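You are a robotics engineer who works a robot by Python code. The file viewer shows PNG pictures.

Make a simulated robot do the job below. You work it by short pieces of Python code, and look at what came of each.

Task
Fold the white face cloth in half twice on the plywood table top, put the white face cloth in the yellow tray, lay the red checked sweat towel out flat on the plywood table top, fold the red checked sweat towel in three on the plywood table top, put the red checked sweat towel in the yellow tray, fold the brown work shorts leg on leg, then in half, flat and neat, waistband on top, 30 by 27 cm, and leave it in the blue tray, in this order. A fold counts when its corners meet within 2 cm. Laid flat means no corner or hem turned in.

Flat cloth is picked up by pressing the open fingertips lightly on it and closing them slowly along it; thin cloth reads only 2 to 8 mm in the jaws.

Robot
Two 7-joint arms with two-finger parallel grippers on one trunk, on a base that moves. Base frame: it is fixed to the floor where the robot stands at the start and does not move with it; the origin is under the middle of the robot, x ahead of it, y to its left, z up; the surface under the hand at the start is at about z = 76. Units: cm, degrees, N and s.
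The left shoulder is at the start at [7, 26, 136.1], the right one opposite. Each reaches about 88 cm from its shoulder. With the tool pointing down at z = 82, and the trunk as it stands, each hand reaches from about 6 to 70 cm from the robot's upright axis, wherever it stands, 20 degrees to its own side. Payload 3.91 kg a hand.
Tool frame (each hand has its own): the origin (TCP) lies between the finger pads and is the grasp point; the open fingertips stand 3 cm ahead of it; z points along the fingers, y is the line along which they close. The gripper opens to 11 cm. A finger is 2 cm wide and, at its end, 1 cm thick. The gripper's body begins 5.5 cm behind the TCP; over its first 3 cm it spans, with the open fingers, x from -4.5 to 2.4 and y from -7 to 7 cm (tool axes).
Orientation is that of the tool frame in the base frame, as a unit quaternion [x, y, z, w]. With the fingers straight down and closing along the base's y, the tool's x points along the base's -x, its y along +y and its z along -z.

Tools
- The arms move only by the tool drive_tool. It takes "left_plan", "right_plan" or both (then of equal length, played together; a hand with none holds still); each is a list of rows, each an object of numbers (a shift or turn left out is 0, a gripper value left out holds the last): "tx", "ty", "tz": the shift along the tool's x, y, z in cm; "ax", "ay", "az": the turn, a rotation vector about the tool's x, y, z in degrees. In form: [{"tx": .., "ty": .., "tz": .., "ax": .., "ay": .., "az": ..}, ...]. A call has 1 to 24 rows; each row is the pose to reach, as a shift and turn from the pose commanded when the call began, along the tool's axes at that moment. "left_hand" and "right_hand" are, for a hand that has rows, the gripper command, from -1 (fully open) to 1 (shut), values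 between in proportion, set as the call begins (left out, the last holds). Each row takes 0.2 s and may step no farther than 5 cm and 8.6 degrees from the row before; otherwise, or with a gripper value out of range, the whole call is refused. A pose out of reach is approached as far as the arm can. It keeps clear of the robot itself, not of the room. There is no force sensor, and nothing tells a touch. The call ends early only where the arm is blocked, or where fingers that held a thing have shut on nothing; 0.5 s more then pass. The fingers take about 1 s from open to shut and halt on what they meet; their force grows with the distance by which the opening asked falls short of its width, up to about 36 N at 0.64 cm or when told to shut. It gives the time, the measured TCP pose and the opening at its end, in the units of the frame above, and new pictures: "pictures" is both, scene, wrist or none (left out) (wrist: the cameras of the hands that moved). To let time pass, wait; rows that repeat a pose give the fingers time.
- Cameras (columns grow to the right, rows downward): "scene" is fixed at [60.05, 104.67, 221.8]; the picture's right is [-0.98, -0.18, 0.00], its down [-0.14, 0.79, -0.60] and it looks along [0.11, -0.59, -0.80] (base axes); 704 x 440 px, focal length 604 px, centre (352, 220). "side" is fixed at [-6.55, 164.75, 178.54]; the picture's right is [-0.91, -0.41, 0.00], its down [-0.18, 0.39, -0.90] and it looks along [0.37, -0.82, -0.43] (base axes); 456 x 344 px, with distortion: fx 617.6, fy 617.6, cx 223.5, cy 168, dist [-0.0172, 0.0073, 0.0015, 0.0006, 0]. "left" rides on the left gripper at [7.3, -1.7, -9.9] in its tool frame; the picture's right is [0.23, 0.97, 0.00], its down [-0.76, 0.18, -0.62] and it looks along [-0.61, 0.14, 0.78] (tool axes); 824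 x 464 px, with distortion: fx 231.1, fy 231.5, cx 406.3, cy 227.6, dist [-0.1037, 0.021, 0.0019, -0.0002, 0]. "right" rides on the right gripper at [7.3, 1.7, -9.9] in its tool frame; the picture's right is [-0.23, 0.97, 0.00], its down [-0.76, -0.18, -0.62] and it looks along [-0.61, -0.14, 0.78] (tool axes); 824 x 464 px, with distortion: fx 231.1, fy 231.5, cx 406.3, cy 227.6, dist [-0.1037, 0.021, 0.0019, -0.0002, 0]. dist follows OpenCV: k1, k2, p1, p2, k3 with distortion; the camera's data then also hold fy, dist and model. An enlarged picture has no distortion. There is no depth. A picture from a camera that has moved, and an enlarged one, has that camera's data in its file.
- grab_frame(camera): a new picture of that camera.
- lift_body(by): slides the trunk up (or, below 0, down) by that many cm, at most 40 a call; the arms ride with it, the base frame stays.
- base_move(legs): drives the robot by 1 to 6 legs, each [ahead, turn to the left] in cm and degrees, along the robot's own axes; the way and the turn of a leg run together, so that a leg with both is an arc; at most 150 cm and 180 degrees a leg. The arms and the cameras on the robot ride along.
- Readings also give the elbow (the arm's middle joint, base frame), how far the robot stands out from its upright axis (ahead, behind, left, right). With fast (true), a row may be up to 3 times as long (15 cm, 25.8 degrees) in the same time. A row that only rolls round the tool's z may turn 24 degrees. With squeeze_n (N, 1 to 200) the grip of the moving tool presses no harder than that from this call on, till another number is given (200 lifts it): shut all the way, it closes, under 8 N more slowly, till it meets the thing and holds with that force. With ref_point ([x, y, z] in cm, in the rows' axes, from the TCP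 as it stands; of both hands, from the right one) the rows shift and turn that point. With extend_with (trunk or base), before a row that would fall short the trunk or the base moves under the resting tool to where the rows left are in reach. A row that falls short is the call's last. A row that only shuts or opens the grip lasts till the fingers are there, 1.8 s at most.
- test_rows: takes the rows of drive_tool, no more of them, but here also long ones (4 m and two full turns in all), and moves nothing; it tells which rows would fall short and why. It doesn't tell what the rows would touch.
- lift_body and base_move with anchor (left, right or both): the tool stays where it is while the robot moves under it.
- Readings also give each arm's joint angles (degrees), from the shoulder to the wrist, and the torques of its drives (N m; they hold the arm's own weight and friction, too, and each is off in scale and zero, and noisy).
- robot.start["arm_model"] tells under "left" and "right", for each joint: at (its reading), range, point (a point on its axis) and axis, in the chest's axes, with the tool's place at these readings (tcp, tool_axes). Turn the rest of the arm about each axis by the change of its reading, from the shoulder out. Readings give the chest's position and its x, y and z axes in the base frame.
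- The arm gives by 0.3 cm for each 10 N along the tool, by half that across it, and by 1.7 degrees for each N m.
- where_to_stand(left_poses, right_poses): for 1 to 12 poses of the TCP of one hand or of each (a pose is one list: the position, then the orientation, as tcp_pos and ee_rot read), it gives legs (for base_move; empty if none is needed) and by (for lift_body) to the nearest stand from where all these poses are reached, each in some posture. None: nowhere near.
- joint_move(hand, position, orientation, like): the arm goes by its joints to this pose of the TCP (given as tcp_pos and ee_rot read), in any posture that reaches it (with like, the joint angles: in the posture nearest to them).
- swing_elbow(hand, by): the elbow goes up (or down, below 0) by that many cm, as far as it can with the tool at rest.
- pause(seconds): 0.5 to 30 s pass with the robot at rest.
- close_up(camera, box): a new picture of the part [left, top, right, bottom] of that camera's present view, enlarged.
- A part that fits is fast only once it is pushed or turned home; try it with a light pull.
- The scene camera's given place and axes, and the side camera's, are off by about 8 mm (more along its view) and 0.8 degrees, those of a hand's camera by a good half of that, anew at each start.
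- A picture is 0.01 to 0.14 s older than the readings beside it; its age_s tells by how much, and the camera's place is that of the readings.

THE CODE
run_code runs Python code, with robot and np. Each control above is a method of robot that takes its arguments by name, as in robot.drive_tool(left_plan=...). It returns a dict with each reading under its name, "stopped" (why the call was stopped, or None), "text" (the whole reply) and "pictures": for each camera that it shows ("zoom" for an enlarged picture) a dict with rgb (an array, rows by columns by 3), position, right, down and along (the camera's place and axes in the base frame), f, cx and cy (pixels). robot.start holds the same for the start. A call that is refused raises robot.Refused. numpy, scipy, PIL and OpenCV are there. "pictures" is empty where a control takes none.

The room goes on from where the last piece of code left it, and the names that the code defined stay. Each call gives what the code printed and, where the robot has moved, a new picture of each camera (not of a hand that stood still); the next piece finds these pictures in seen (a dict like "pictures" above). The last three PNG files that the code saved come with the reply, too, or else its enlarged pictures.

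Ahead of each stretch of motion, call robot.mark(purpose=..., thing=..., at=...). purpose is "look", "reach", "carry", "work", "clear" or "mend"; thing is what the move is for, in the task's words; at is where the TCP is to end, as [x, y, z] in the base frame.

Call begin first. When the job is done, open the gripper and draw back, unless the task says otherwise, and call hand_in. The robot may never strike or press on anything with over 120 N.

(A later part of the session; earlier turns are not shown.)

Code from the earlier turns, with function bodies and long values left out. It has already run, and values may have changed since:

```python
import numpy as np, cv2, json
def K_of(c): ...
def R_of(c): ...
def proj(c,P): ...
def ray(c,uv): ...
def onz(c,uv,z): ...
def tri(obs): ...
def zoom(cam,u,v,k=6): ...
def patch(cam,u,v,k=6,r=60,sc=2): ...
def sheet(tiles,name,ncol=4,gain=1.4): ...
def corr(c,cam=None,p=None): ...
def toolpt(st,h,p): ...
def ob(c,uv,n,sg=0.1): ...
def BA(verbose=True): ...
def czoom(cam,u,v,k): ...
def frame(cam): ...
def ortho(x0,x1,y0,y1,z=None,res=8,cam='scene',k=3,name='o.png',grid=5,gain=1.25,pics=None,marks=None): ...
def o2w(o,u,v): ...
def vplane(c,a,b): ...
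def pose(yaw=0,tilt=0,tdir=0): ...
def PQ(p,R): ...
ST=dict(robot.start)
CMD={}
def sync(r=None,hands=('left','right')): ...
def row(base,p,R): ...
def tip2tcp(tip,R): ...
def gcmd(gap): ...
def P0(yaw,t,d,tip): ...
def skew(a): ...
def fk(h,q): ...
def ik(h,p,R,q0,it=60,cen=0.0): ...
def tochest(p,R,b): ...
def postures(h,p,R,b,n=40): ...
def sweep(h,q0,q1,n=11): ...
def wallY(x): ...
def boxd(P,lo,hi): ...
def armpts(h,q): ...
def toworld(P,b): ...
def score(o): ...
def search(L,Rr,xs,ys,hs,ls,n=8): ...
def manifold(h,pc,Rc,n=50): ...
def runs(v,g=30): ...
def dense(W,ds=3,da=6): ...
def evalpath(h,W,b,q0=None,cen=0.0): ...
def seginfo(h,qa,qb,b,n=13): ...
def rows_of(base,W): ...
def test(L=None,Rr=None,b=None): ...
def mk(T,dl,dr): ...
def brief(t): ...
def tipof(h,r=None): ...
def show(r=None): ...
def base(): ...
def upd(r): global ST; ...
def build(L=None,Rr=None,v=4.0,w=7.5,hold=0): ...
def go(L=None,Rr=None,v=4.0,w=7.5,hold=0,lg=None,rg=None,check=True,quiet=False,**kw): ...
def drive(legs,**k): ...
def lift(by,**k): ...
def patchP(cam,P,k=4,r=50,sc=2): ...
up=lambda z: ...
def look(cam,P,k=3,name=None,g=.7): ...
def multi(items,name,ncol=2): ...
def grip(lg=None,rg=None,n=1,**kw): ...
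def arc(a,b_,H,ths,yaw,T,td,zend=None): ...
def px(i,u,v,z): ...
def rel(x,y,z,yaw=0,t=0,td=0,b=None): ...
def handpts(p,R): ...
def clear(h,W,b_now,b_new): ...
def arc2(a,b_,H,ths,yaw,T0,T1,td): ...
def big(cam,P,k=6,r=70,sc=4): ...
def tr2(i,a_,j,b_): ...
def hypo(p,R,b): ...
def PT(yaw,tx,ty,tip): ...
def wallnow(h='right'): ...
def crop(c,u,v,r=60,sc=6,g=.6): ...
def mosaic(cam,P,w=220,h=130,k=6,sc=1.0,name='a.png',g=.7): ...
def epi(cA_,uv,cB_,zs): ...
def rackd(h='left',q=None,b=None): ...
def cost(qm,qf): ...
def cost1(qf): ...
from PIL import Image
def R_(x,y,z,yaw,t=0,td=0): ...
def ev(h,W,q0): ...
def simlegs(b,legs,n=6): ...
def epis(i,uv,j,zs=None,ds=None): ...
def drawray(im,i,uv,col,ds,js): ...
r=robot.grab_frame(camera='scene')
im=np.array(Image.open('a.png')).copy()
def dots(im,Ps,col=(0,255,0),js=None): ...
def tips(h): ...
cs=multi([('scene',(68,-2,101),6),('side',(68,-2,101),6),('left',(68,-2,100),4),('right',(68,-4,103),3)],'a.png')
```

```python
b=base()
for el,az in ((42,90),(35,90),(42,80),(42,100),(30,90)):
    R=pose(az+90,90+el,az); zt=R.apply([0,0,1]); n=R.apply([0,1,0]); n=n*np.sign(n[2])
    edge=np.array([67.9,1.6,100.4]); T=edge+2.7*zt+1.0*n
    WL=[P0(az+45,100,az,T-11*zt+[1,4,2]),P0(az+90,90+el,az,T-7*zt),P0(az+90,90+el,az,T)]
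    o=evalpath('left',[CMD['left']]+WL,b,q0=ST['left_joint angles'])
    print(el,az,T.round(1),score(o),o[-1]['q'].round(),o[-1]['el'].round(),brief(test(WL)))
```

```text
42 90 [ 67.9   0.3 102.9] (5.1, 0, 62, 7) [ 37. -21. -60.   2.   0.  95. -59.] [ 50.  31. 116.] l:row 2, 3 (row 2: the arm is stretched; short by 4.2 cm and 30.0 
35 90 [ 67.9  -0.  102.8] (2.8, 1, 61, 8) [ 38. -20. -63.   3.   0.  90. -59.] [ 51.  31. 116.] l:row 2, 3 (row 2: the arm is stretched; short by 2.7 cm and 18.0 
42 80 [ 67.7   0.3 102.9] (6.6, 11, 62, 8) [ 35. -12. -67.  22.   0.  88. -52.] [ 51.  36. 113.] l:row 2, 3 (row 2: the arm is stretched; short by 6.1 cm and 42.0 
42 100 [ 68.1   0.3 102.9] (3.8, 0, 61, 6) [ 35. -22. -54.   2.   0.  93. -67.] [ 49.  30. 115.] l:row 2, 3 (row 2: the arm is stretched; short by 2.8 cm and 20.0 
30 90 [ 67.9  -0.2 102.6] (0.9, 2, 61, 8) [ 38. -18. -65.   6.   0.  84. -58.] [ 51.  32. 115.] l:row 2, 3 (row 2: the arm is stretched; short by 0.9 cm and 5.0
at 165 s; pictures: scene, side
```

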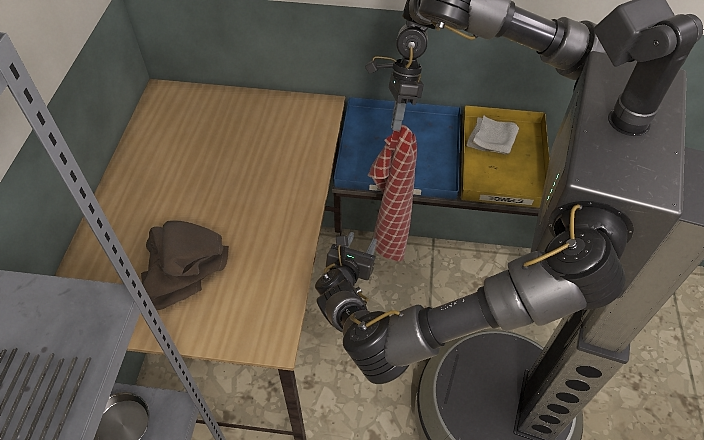

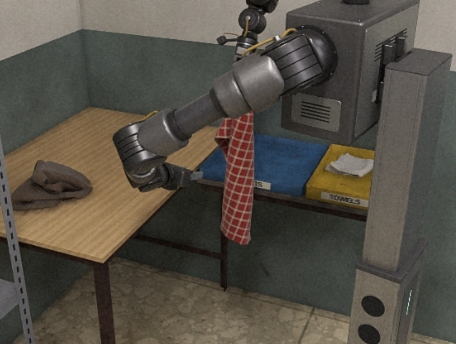

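```python
for d in ([-8,1.5,0],[-8,1.5,3],[-11,2,2],[-8,3.5,2],[-12,2,4]):
    d=np.array(d,float); WR=[(CMD['right'][0]+d,CMD['right'][1])]
    o=evalpath('right',[CMD['right']]+WR,b,q0=ST['right_joint angles']); print(d,'R',score(o),o[-1]['q'].round(),brief(test(None,WR)))
    for el,az in ((42,90),(42,100)):
        R=pose(az+90,90+el,az); zt=R.apply([0,0,1]); n=R.apply([0,1,0]); n=n*np.sign(n[2])
        edge=np.array([67.9,1.6,100.4])+d; T=edge+2.7*zt+1.0*n
        WL=[P0(az+45,100,az,T-11*zt+[1,4,2]),P0(az+90,90+el,az,T-7*zt),P0(az+90,90+el,az,T)]
        o=evalpath('left',[CMD['left']]+WL,b,q0=ST['left_joint angles'])
        print('   ',el,az,T.round(1),score(o),o[-1]['q'].round(),o[-1]['el'].round(),brief(test(WL)))
```

```text
[-8.   1.5  0. ] R (0.0, 2, 37, 15) [118. -21. 134. 128.  73.   5. -31.] every row is in reach
    42 90 [ 59.9   1.8 102.9] (1.6, 0, 62, 6) [ 29. -17. -63.  14.  -0.  93. -65.] [ 47.  33. 112.] l:row 2, 3 (row 2: the arm is stretched; short by 1.2 cm and 8.0 
    42 100 [ 60.1   1.8 102.9] (0.2, 8, 62, 5) [ 22. -12. -58.  30.  -0.  81. -73.] [ 44.  37. 109.] l:row 2, 3 (row 2: the arm would meet the robot's body; short by 0.8 cm and 5.0 
[-8.   1.5  3. ] R (0.0, 2, 37, 14) [122. -21. 133. 129.  74.   9. -30.] every row is in reach
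    42 90 [ 59.9   1.8 105.9] (0.0, 16, 62, 7) [ 25.  -7. -63.  41.  -4.  77. -67.] [ 47.  40. 109.] every row is in reach
    42 100 [ 60.1   1.8 105.9] (0.0, 16, 62, 7) [ 20.  -7. -61.  47.   7.  71. -66.] [ 44.  40. 108.] every row is in reach
[-11.   2.   2.] R (0.0, 2, 37, 14) [121. -21. 133. 136.  73.   7. -37.] every row is in reach
    42 90 [ 56.9   2.3 104.9] (0.0, 18, 62, 8) [ 21.  -5. -65.  45.  -2.  75. -68.] [ 45.  41. 108.] every row is in reach
    42 100 [ 57.1   2.3 104.9] (0.0, 17, 62, 7) [ 17.  -6. -63.  49.   9.  70. -68.] [ 42.  42. 107.] every row is in reach
[-8.   3.5  2. ] R (0.0, 0, 37, 14) [122. -23. 137. 130.  72.   6. -29.] every row is in reach
    42 90 [ 59.9   3.8 104.9] (0.0, 18, 64, 8) [ 24.  -5. -62.  42.  -4.  78. -67.] [ 46.  41. 109.] every row is in reach
    42 100 [ 60.1   3.8 104.9] (0.0, 18, 64, 8) [ 19.  -5. -61.  47.   7.  72. -66.] [ 43.  42. 107.] every row is in reach
[-12.   2.   4.] R (0.0, 2, 37, 13) [124. -21. 131. 139.  74.  10. -39.] every row is in reach
    42 90 [ 55.9   2.3 106.9] (0.0, 21, 62, 9) [ 20.  -2. -66.  55.   2.  69. -65.] [ 44.  43. 107.] every row is in reach
    42 100 [ 56.1   2.3 106.9] (0.0, 20, 62, 8) [ 16.  -3. -66.  58.  12.  64. -66.] [ 42.  43. 106.] every row is in reach
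at 165 s; pictures: scene, side
```

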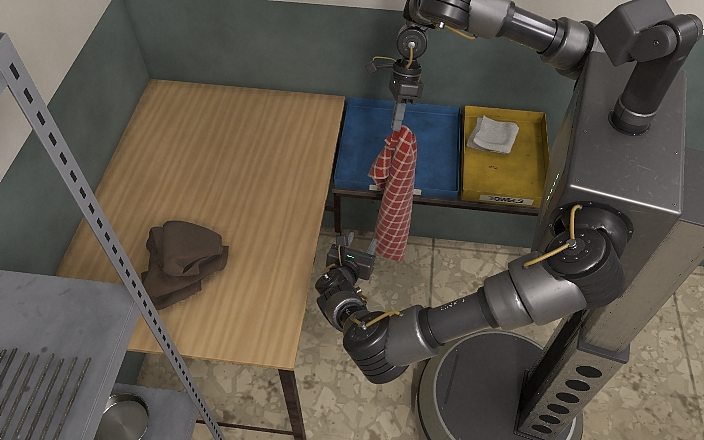

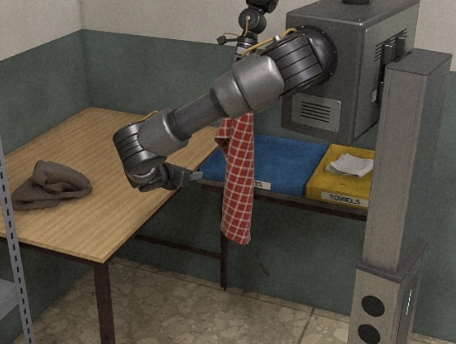

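```python
d=np.array([-9,1.7,4.]); el,az=42,90
R=pose(az+90,90+el,az); zt=R.apply([0,0,1]); n=R.apply([0,1,0]); n=n*np.sign(n[2])
edge=np.array([67.9,1.6,100.4])+d; T=edge+2.7*zt+1.0*n
WL=[P0(az+45,100,az,(64,14,98)),P0(az+90,90+el,az,T-7*zt)]
WR=[(CMD['right'][0]+d*.55,CMD['right'][1]),(CMD['right'][0]+d,CMD['right'][1])]
robot.mark(purpose='reach',thing='red checked sweat towel',at=list(T-3*zt))
go(WL,WR,v=3,w=7.5,lg=4.5)
upd(robot.pause(seconds=0.8))
cs=multi([('scene',edge,6),('side',edge,6),('left',edge,2.5),('right',edge,3)],'a.png')
im=np.array(Image.open('a.png')).copy(); dots(im,[np.array(p)+d for p in [(66.26,-.1,100.23),(67.27,1.6,100.5),(69.7,1.5,100.1),(71.65,0,99)]]); Image.fromarray(im).save('a.png')
```

```text
l tip [ 58.85   7.14 102.33] err [-0.05 -0.02  0.06] [-0.1 -0.   0.1] gap 4.54 q [ 22  -2 -63  41  -6  82 -70] el [45.7, 43.1, 107.8]
r tip [ 56.74  -1.17 118.98] err [ 0.02 -0.03 -0.02] [ 0. -0. -0.] gap 0.27 q [128 -19 138 132  68  10 -32] el [53.9, 3.5, 162.5]
t 168.5 base (19.7, 25.3, -9.7, 6.0) stopped None
at 171 s; pictures: scene, right, left, side, a.png
```

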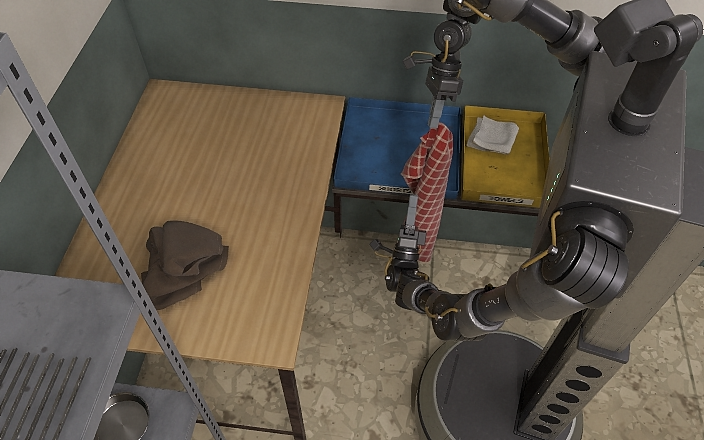

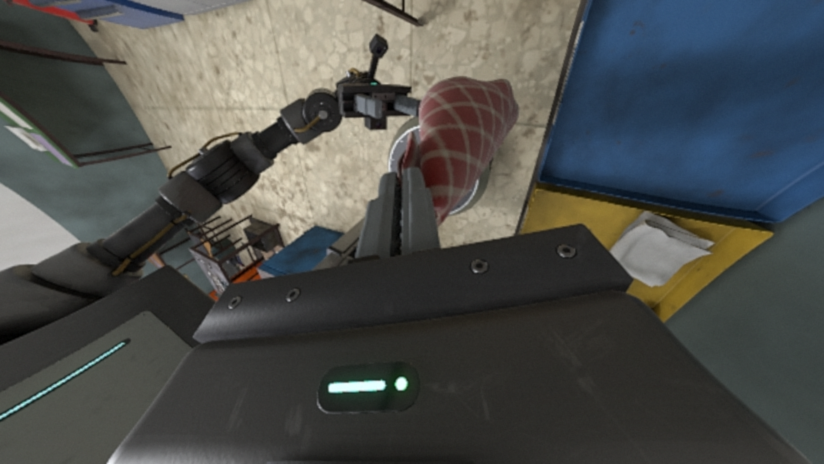

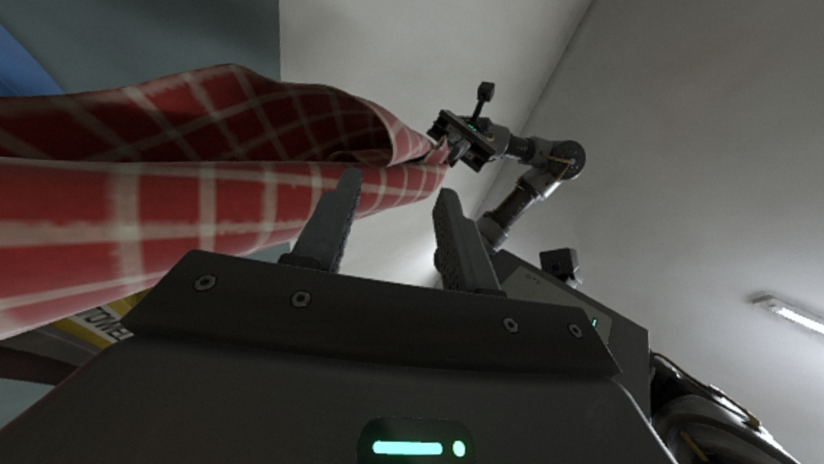

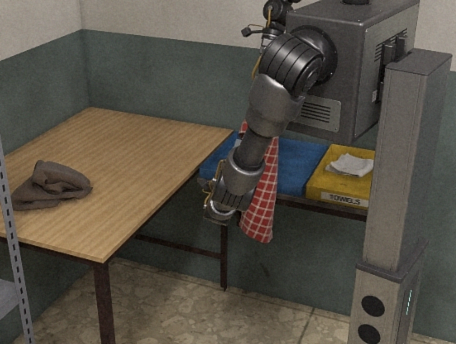

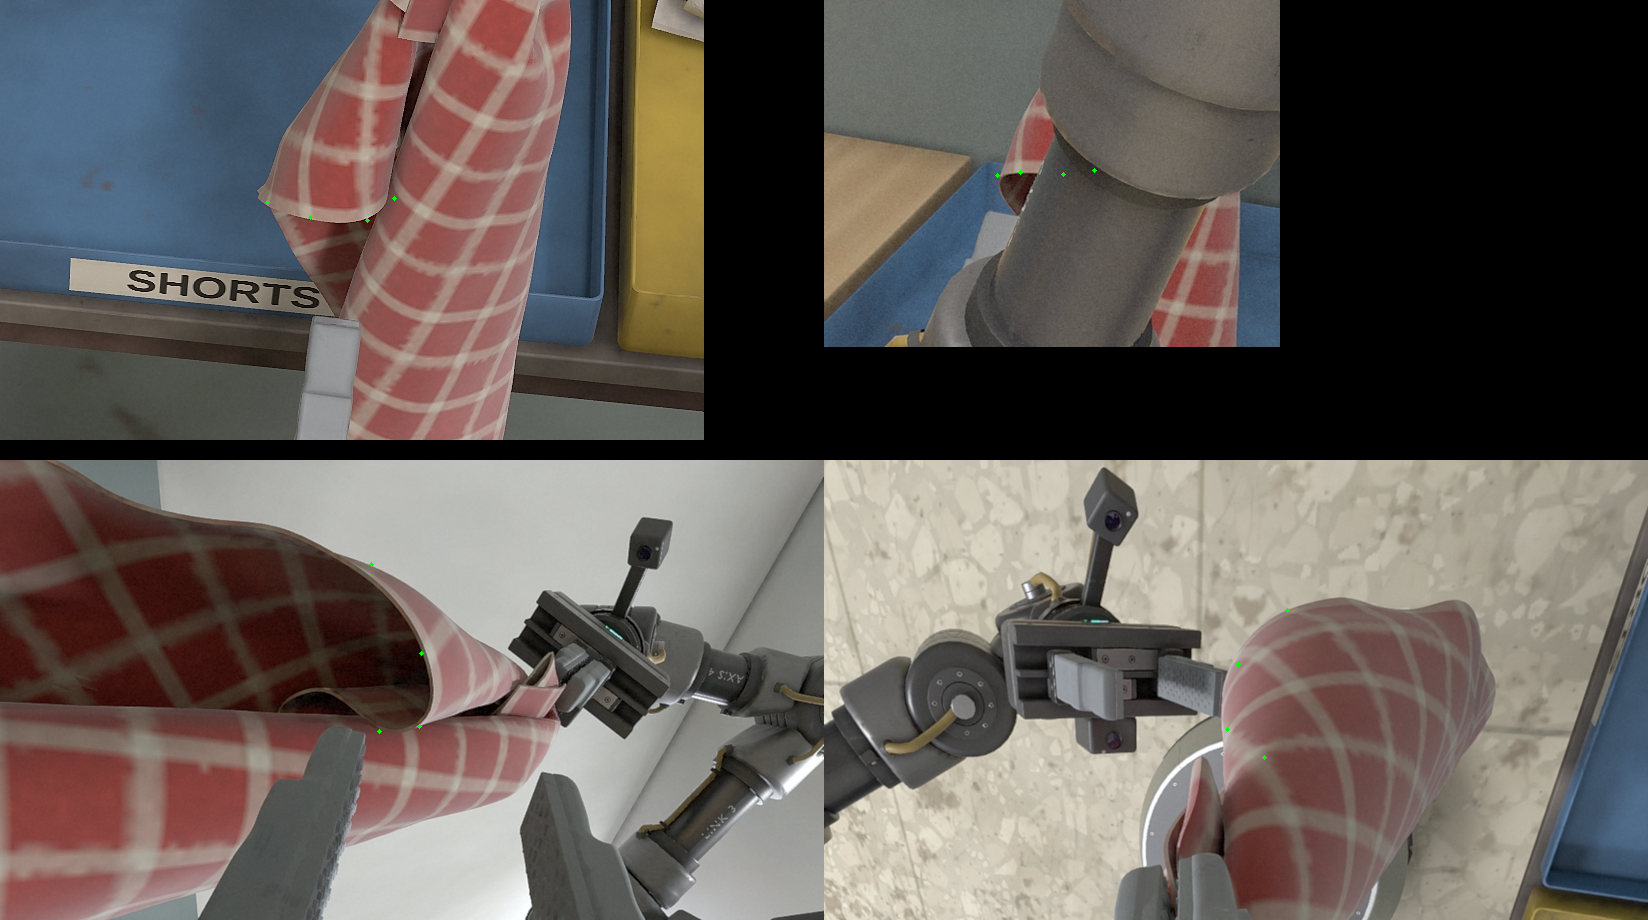

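```python
c2=mosaic('left',edge+[-1,-3,0],w=130,h=90,k=6,sc=1.8,name='b.png',g=.5)
c3=mosaic('left',tipof('right')-up(4),w=80,h=60,k=6,sc=2.2,name='c.png',g=.6)
```

```text
at 171 s; pictures: b.png, c.png
```

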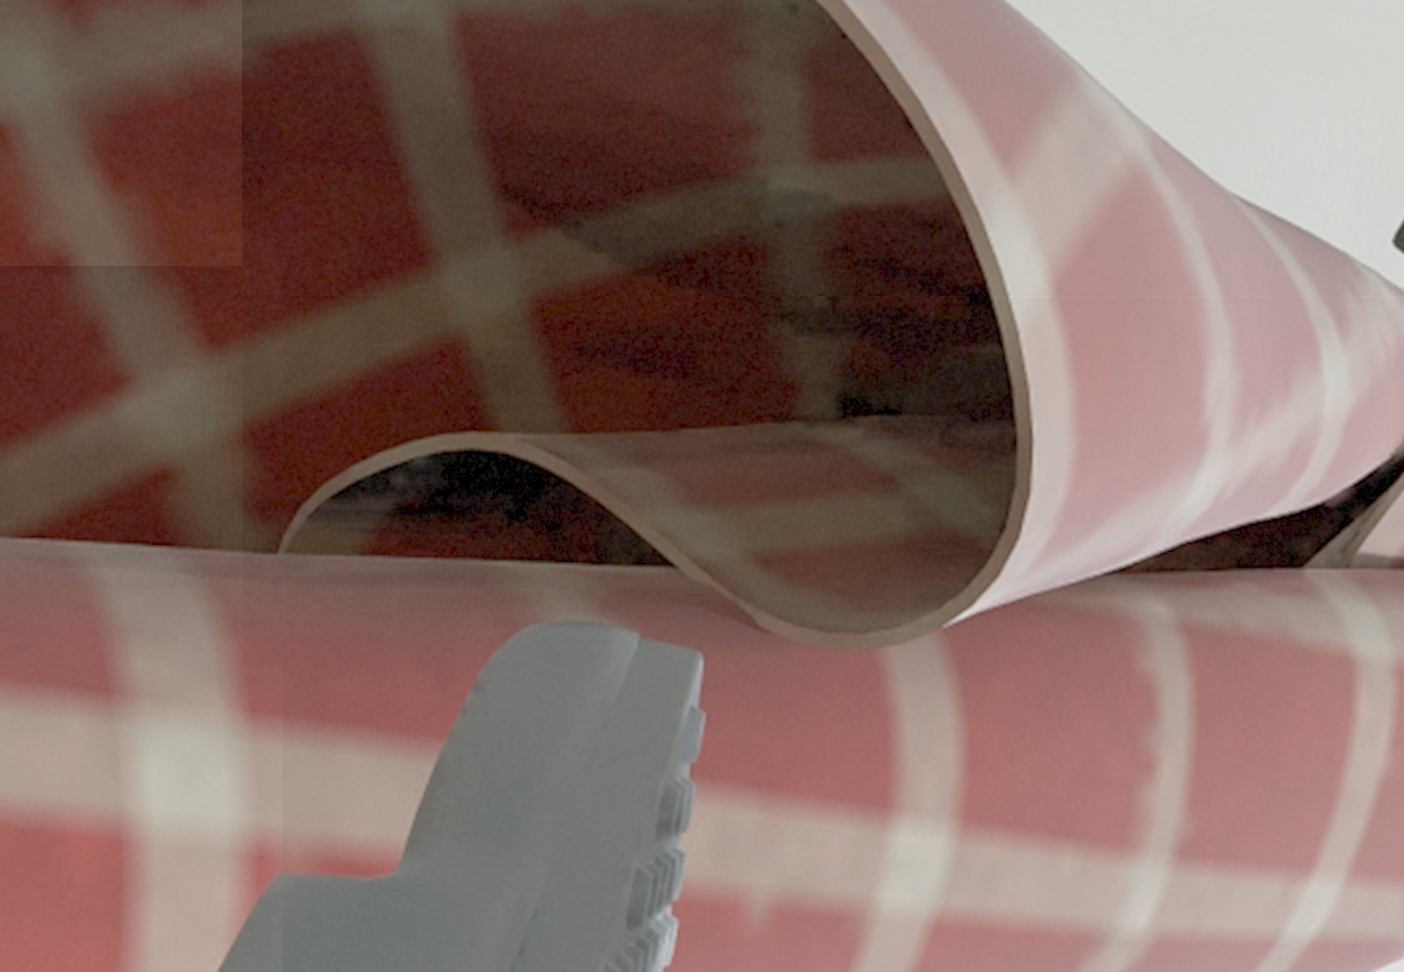

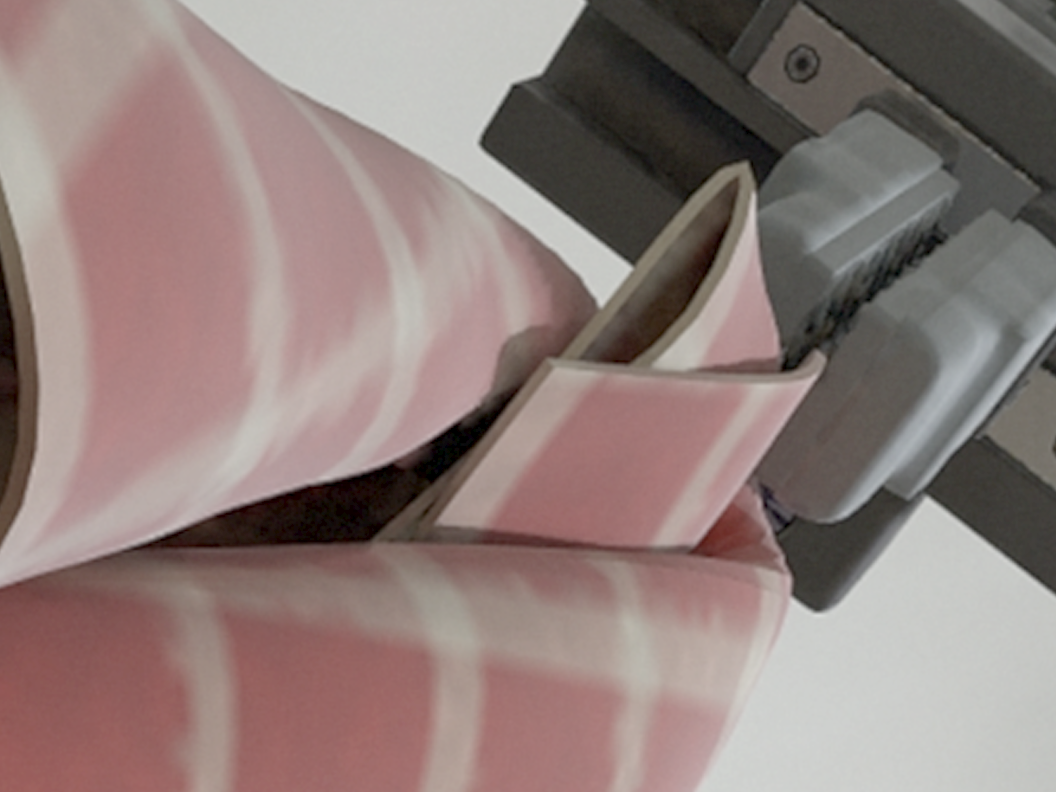

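```python
robot.mark(purpose='reach',thing='red checked sweat towel',at=list(T-3*zt))
go([P0(az+90,90+el,az,T+[0.1,0,0])],None,v=2.0,quiet=True)
grip(lg=0,squeeze_n=25)
cs=multi([('scene',edge,6),('side',edge,4),('left',edge,2.),('right',edge,3)],'a.png')
```

```text
l tip [ 58.93   1.87 107.  ] err [-0.08 -0.09  0.05] [0.  0.1 0. ] gap 0.21 q [ 23  -4 -62  49  -6  72 -69] el [45.8, 41.5, 108.2]
r tip [ 56.76  -1.11 118.98] err [ 0.05  0.03 -0.02] [-0.1  0.1  0. ] gap 0.27 q [127 -19 138 132  68  10 -32] el [53.9, 3.5, 162.5]
t 174.8 base (19.8, 25.3, -9.7, 6.0) stopped None
at 176 s; pictures: scene, left, side, a.png
```

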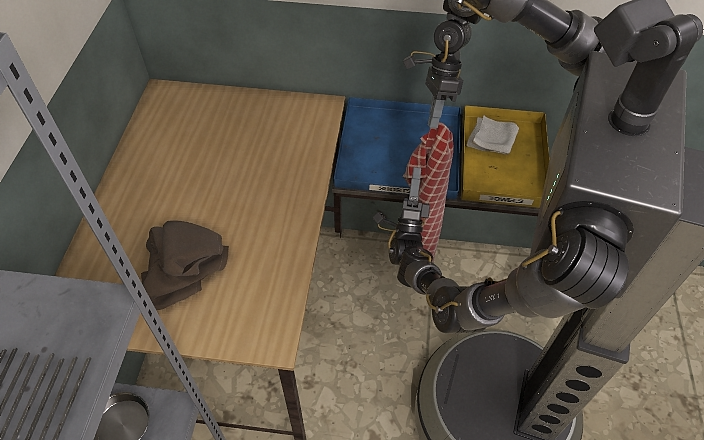

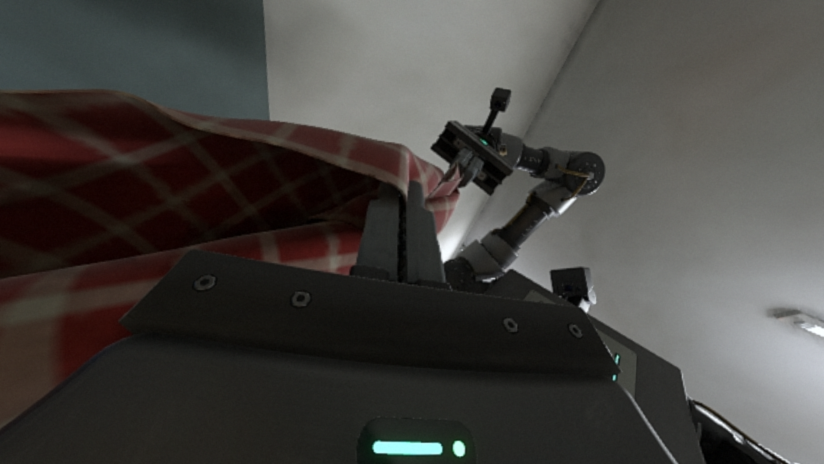

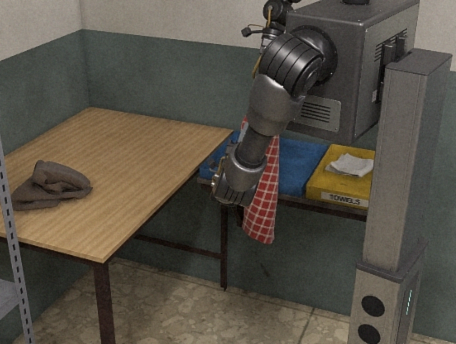

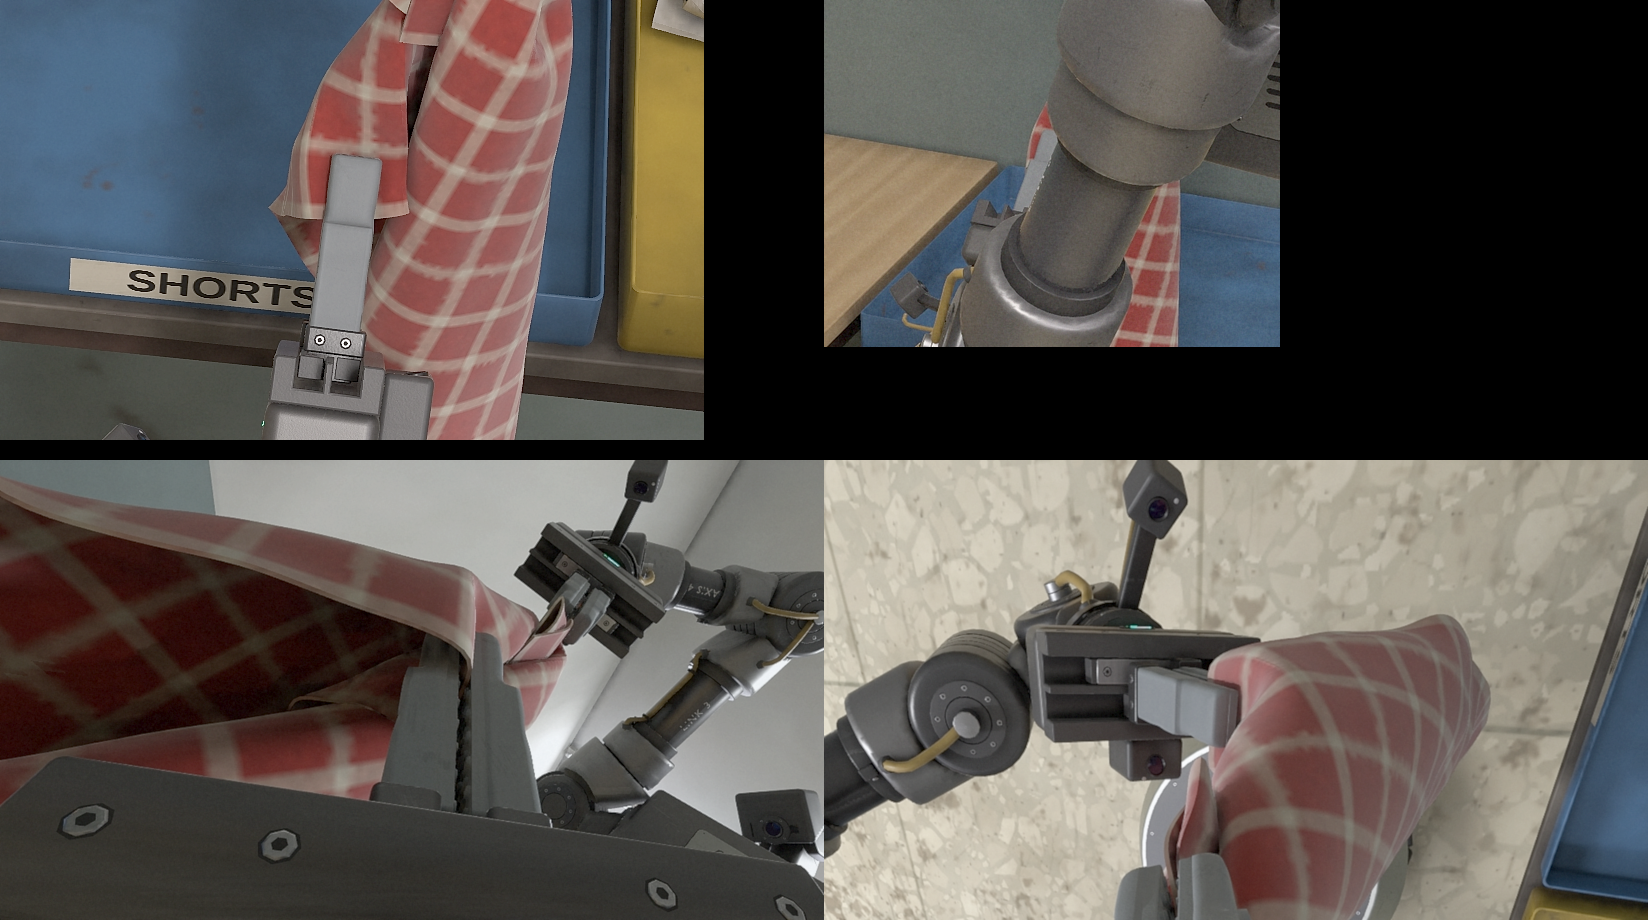

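```python
b=base()
def tipW(w): return w[0]+w[1].apply([0,0,3])
WR=[rel(43,-22,117,245,20,270),rel(46,-23,114,280,18,270)]
WL=[P0(225,105,80,tipW(WR[0])+[5.5,8.5,-7.8]),rel(46,-10,112.5,270,80,90)]
print(score(evalpath('right',[CMD['right']]+WR,b,q0=ST['right_joint angles'])),score(evalpath('left',[CMD['left']]+WL,b,q0=ST['left_joint angles'])))
D_=build(WL,WR,2.5,7); print([round(float(np.linalg.norm(tipW(a)-tipW(c))),1) for a,c in zip(D_['left'],D_['right'])])
robot.mark(purpose='work',thing='red checked sweat towel',at=list(WL[-1][0]))
go(WL,WR,v=2.5,w=7)
mid=(tipof('left')+tipof('right'))/2
cs=multi([('scene',mid-up(10),4),('side',mid-up(15),2.5),('left',mid-up(6),1.3),('right',mid-up(4),1.3)],'a.png')
```

```text
(0.0, 3, 39, 13) (0.0, 19, 62, 8)
[12.5, 12.3, 12.2, 12.2, 12.2, 12.2, 12.3, 12.4, 12.6, 12.7, 12.4, 12.2, 12.2, 12.4, 12.6, 13.1]
l tip [ 63.41   7.61 112.56] err [-0.05 -0.08  0.06] [ 0.  -0.1 -0.1] gap 0.21 q [ 32  15 -41  97 -54   2  37] el [53.8, 54.0, 112.2]
r tip [ 61.25  -5.05 114.01] err [-0.03  0.06  0.01] [ 0.3 -0.2 -0.3] gap 0.21 q [118 -20 136 119  66   7 -98] el [56.7, 3.6, 157.4]
t 180.6 base (19.7, 25.4, -9.7, 6.1) stopped None
at 183 s; pictures: scene, right, left, side, a.png
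```

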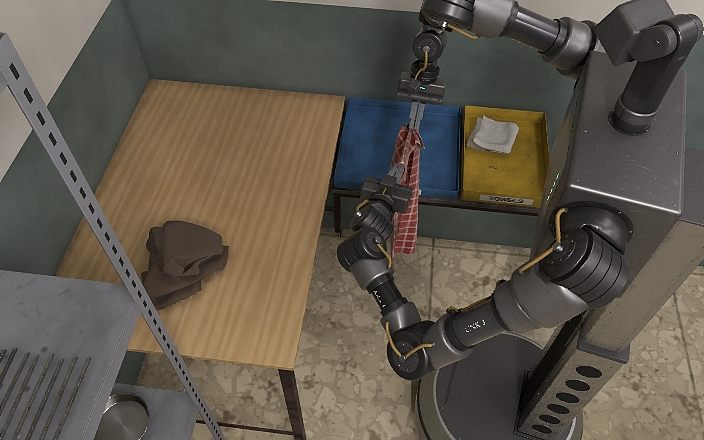

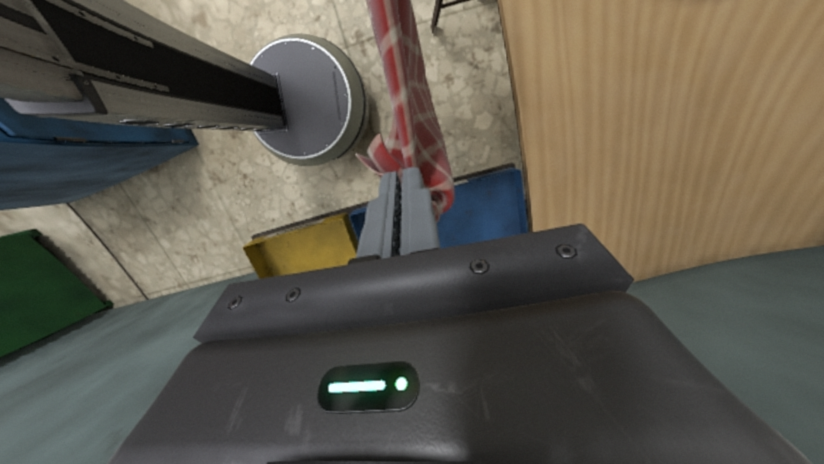

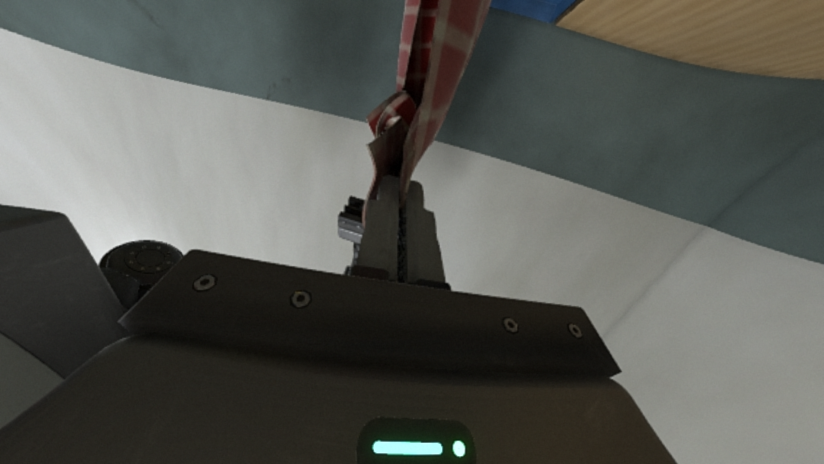

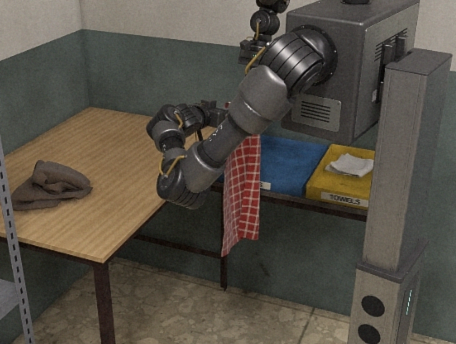

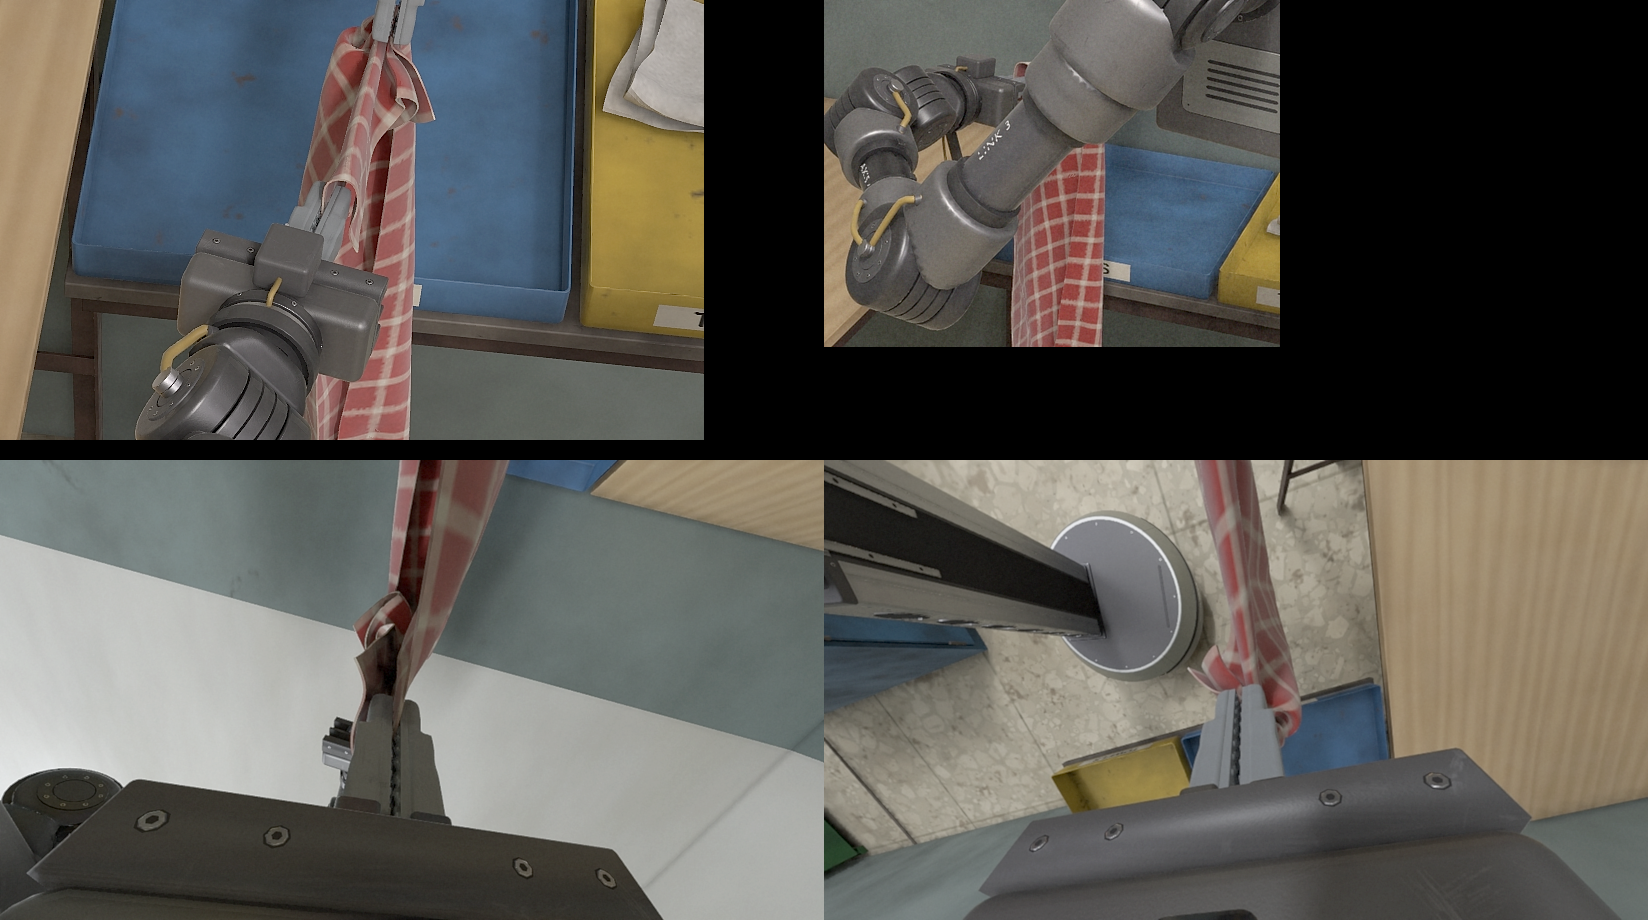

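```python
WL=[rel(46,-12,116,270,80,90),rel(46,-14,119,270,80,90)]
WR=[rel(46,-23.5,111,275,28,270),rel(46,-22,109.5,270,38,270)]
print(score(evalpath('right',[CMD['right']]+WR,b,q0=ST['right_joint angles'])),score(evalpath('left',[CMD['left']]+WL,b,q0=ST['left_joint angles'])))
D_=build(WL,WR,2.5,7); print([round(float(np.linalg.norm(tipW(a)-tipW(c))),1) for a,c in zip(D_['left'],D_['right'])])
robot.mark(purpose='work',thing='red checked sweat towel',at=list(WR[-1][0]))
go(WL,WR,v=2.5,w=7,quiet=True)
robot.mark(purpose='clear',thing='red checked sweat towel',at=list(rel(46,-32,105,270,50,270)[0]))
go(None,[CMD['right'],rel(46,-25,110,270,40,270),rel(46,-32,105,270,50,270)],v=[1,1.2,3],rg=4.5)
upd(robot.pause(seconds=1.0))
tl=tipof('left')
cs=multi([('scene',tl-up(18),4),('side',tl-up(22),2.5),('left',tl-up(10),1.3),('right',tl-up(20),1.3)],'a.png')
```

```text
(0.0, 3, 31, 15) (0.0, 29, 66, 16)
[12.4, 12.5, 12.2, 12.4]
l tip [ 62.64   3.79 118.82] err [-0.04 -0.06 -0.17] [ 0.1  0.  -0.1] gap 0.21 q [ 38  10 -41 102 -55  -4  47] el [56.3, 50.3, 113.7]
r tip [ 59.72 -14.17 104.87] err [-0.03  0.03 -0.13] [-0.1 -0.1  0. ] gap 4.51 q [ 96  21 147  87  81  20 -96] el [54.0, -22.2, 143.2]
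t 186.5 base (19.8, 25.3, -9.7, 5.8) stopped None
at 193 s; pictures: scene, right, left, side, a.png
```

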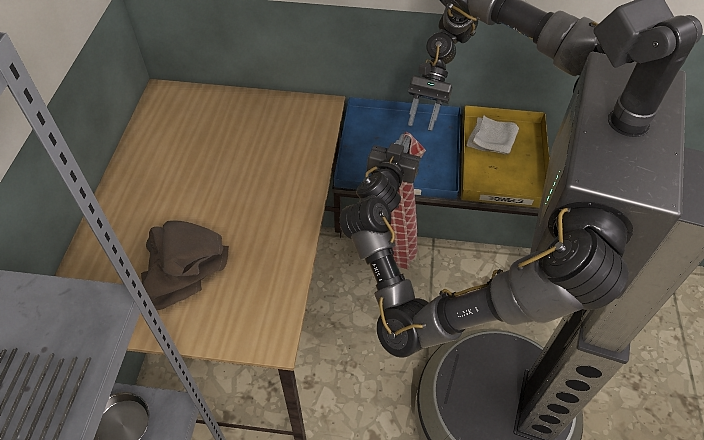

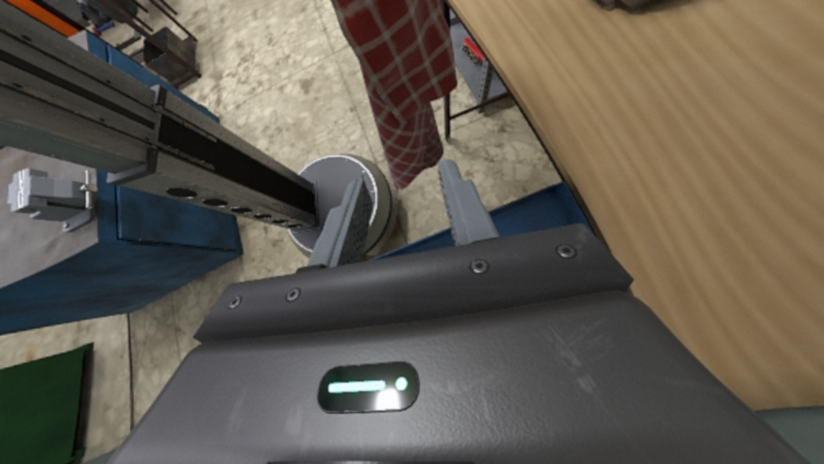

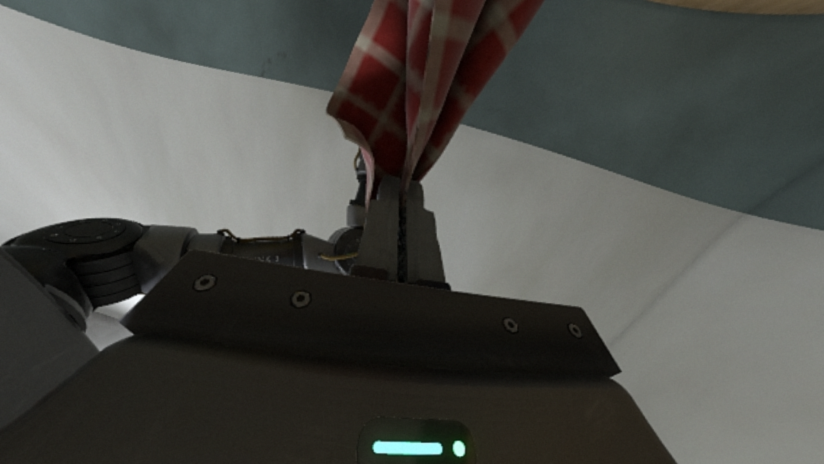

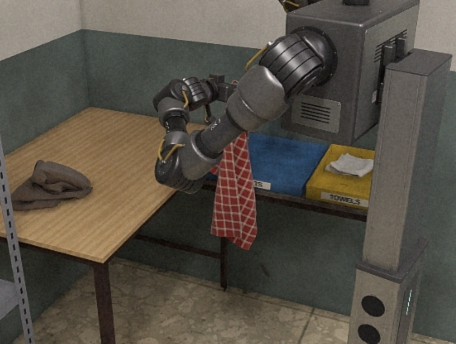

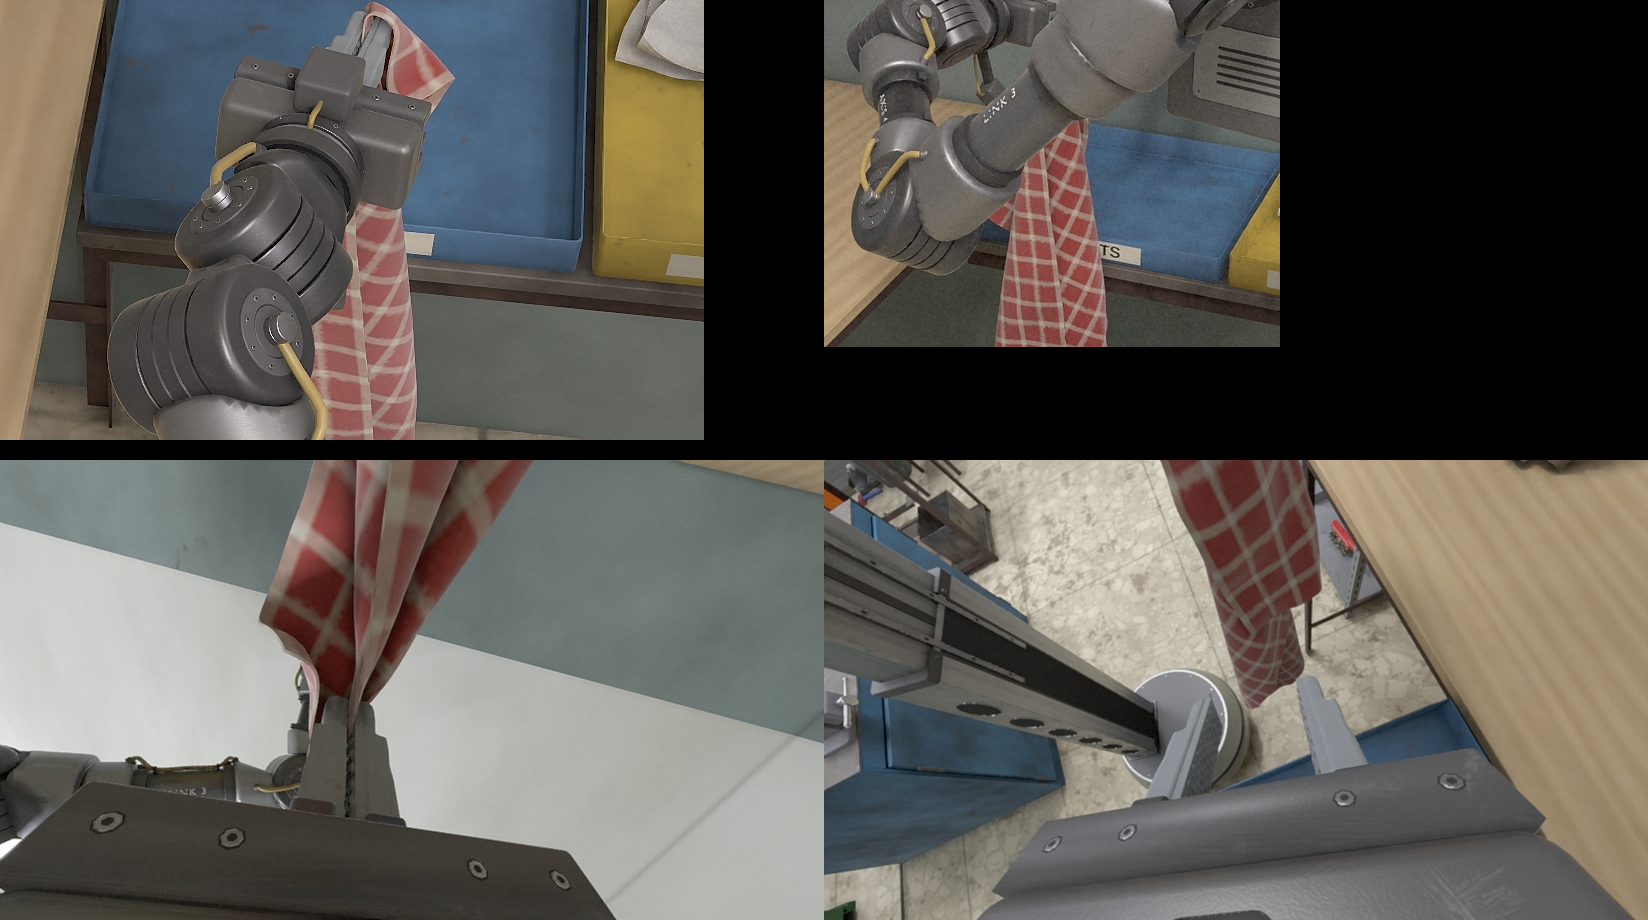

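```python
cR=mosaic('right',(65,0,95),w=150,h=150,k=6,sc=1.1,name='a.png',g=.55)
cS=mosaic('side',(64,2,82),w=90,h=130,k=6,sc=1.2,name='b.png',g=.6)
cC=mosaic('scene',(64,2,85),w=70,h=130,k=6,sc=1.2,name='c.png',g=.7)
```

```text
at 193 s; pictures: a.png, b.png, c.png
```

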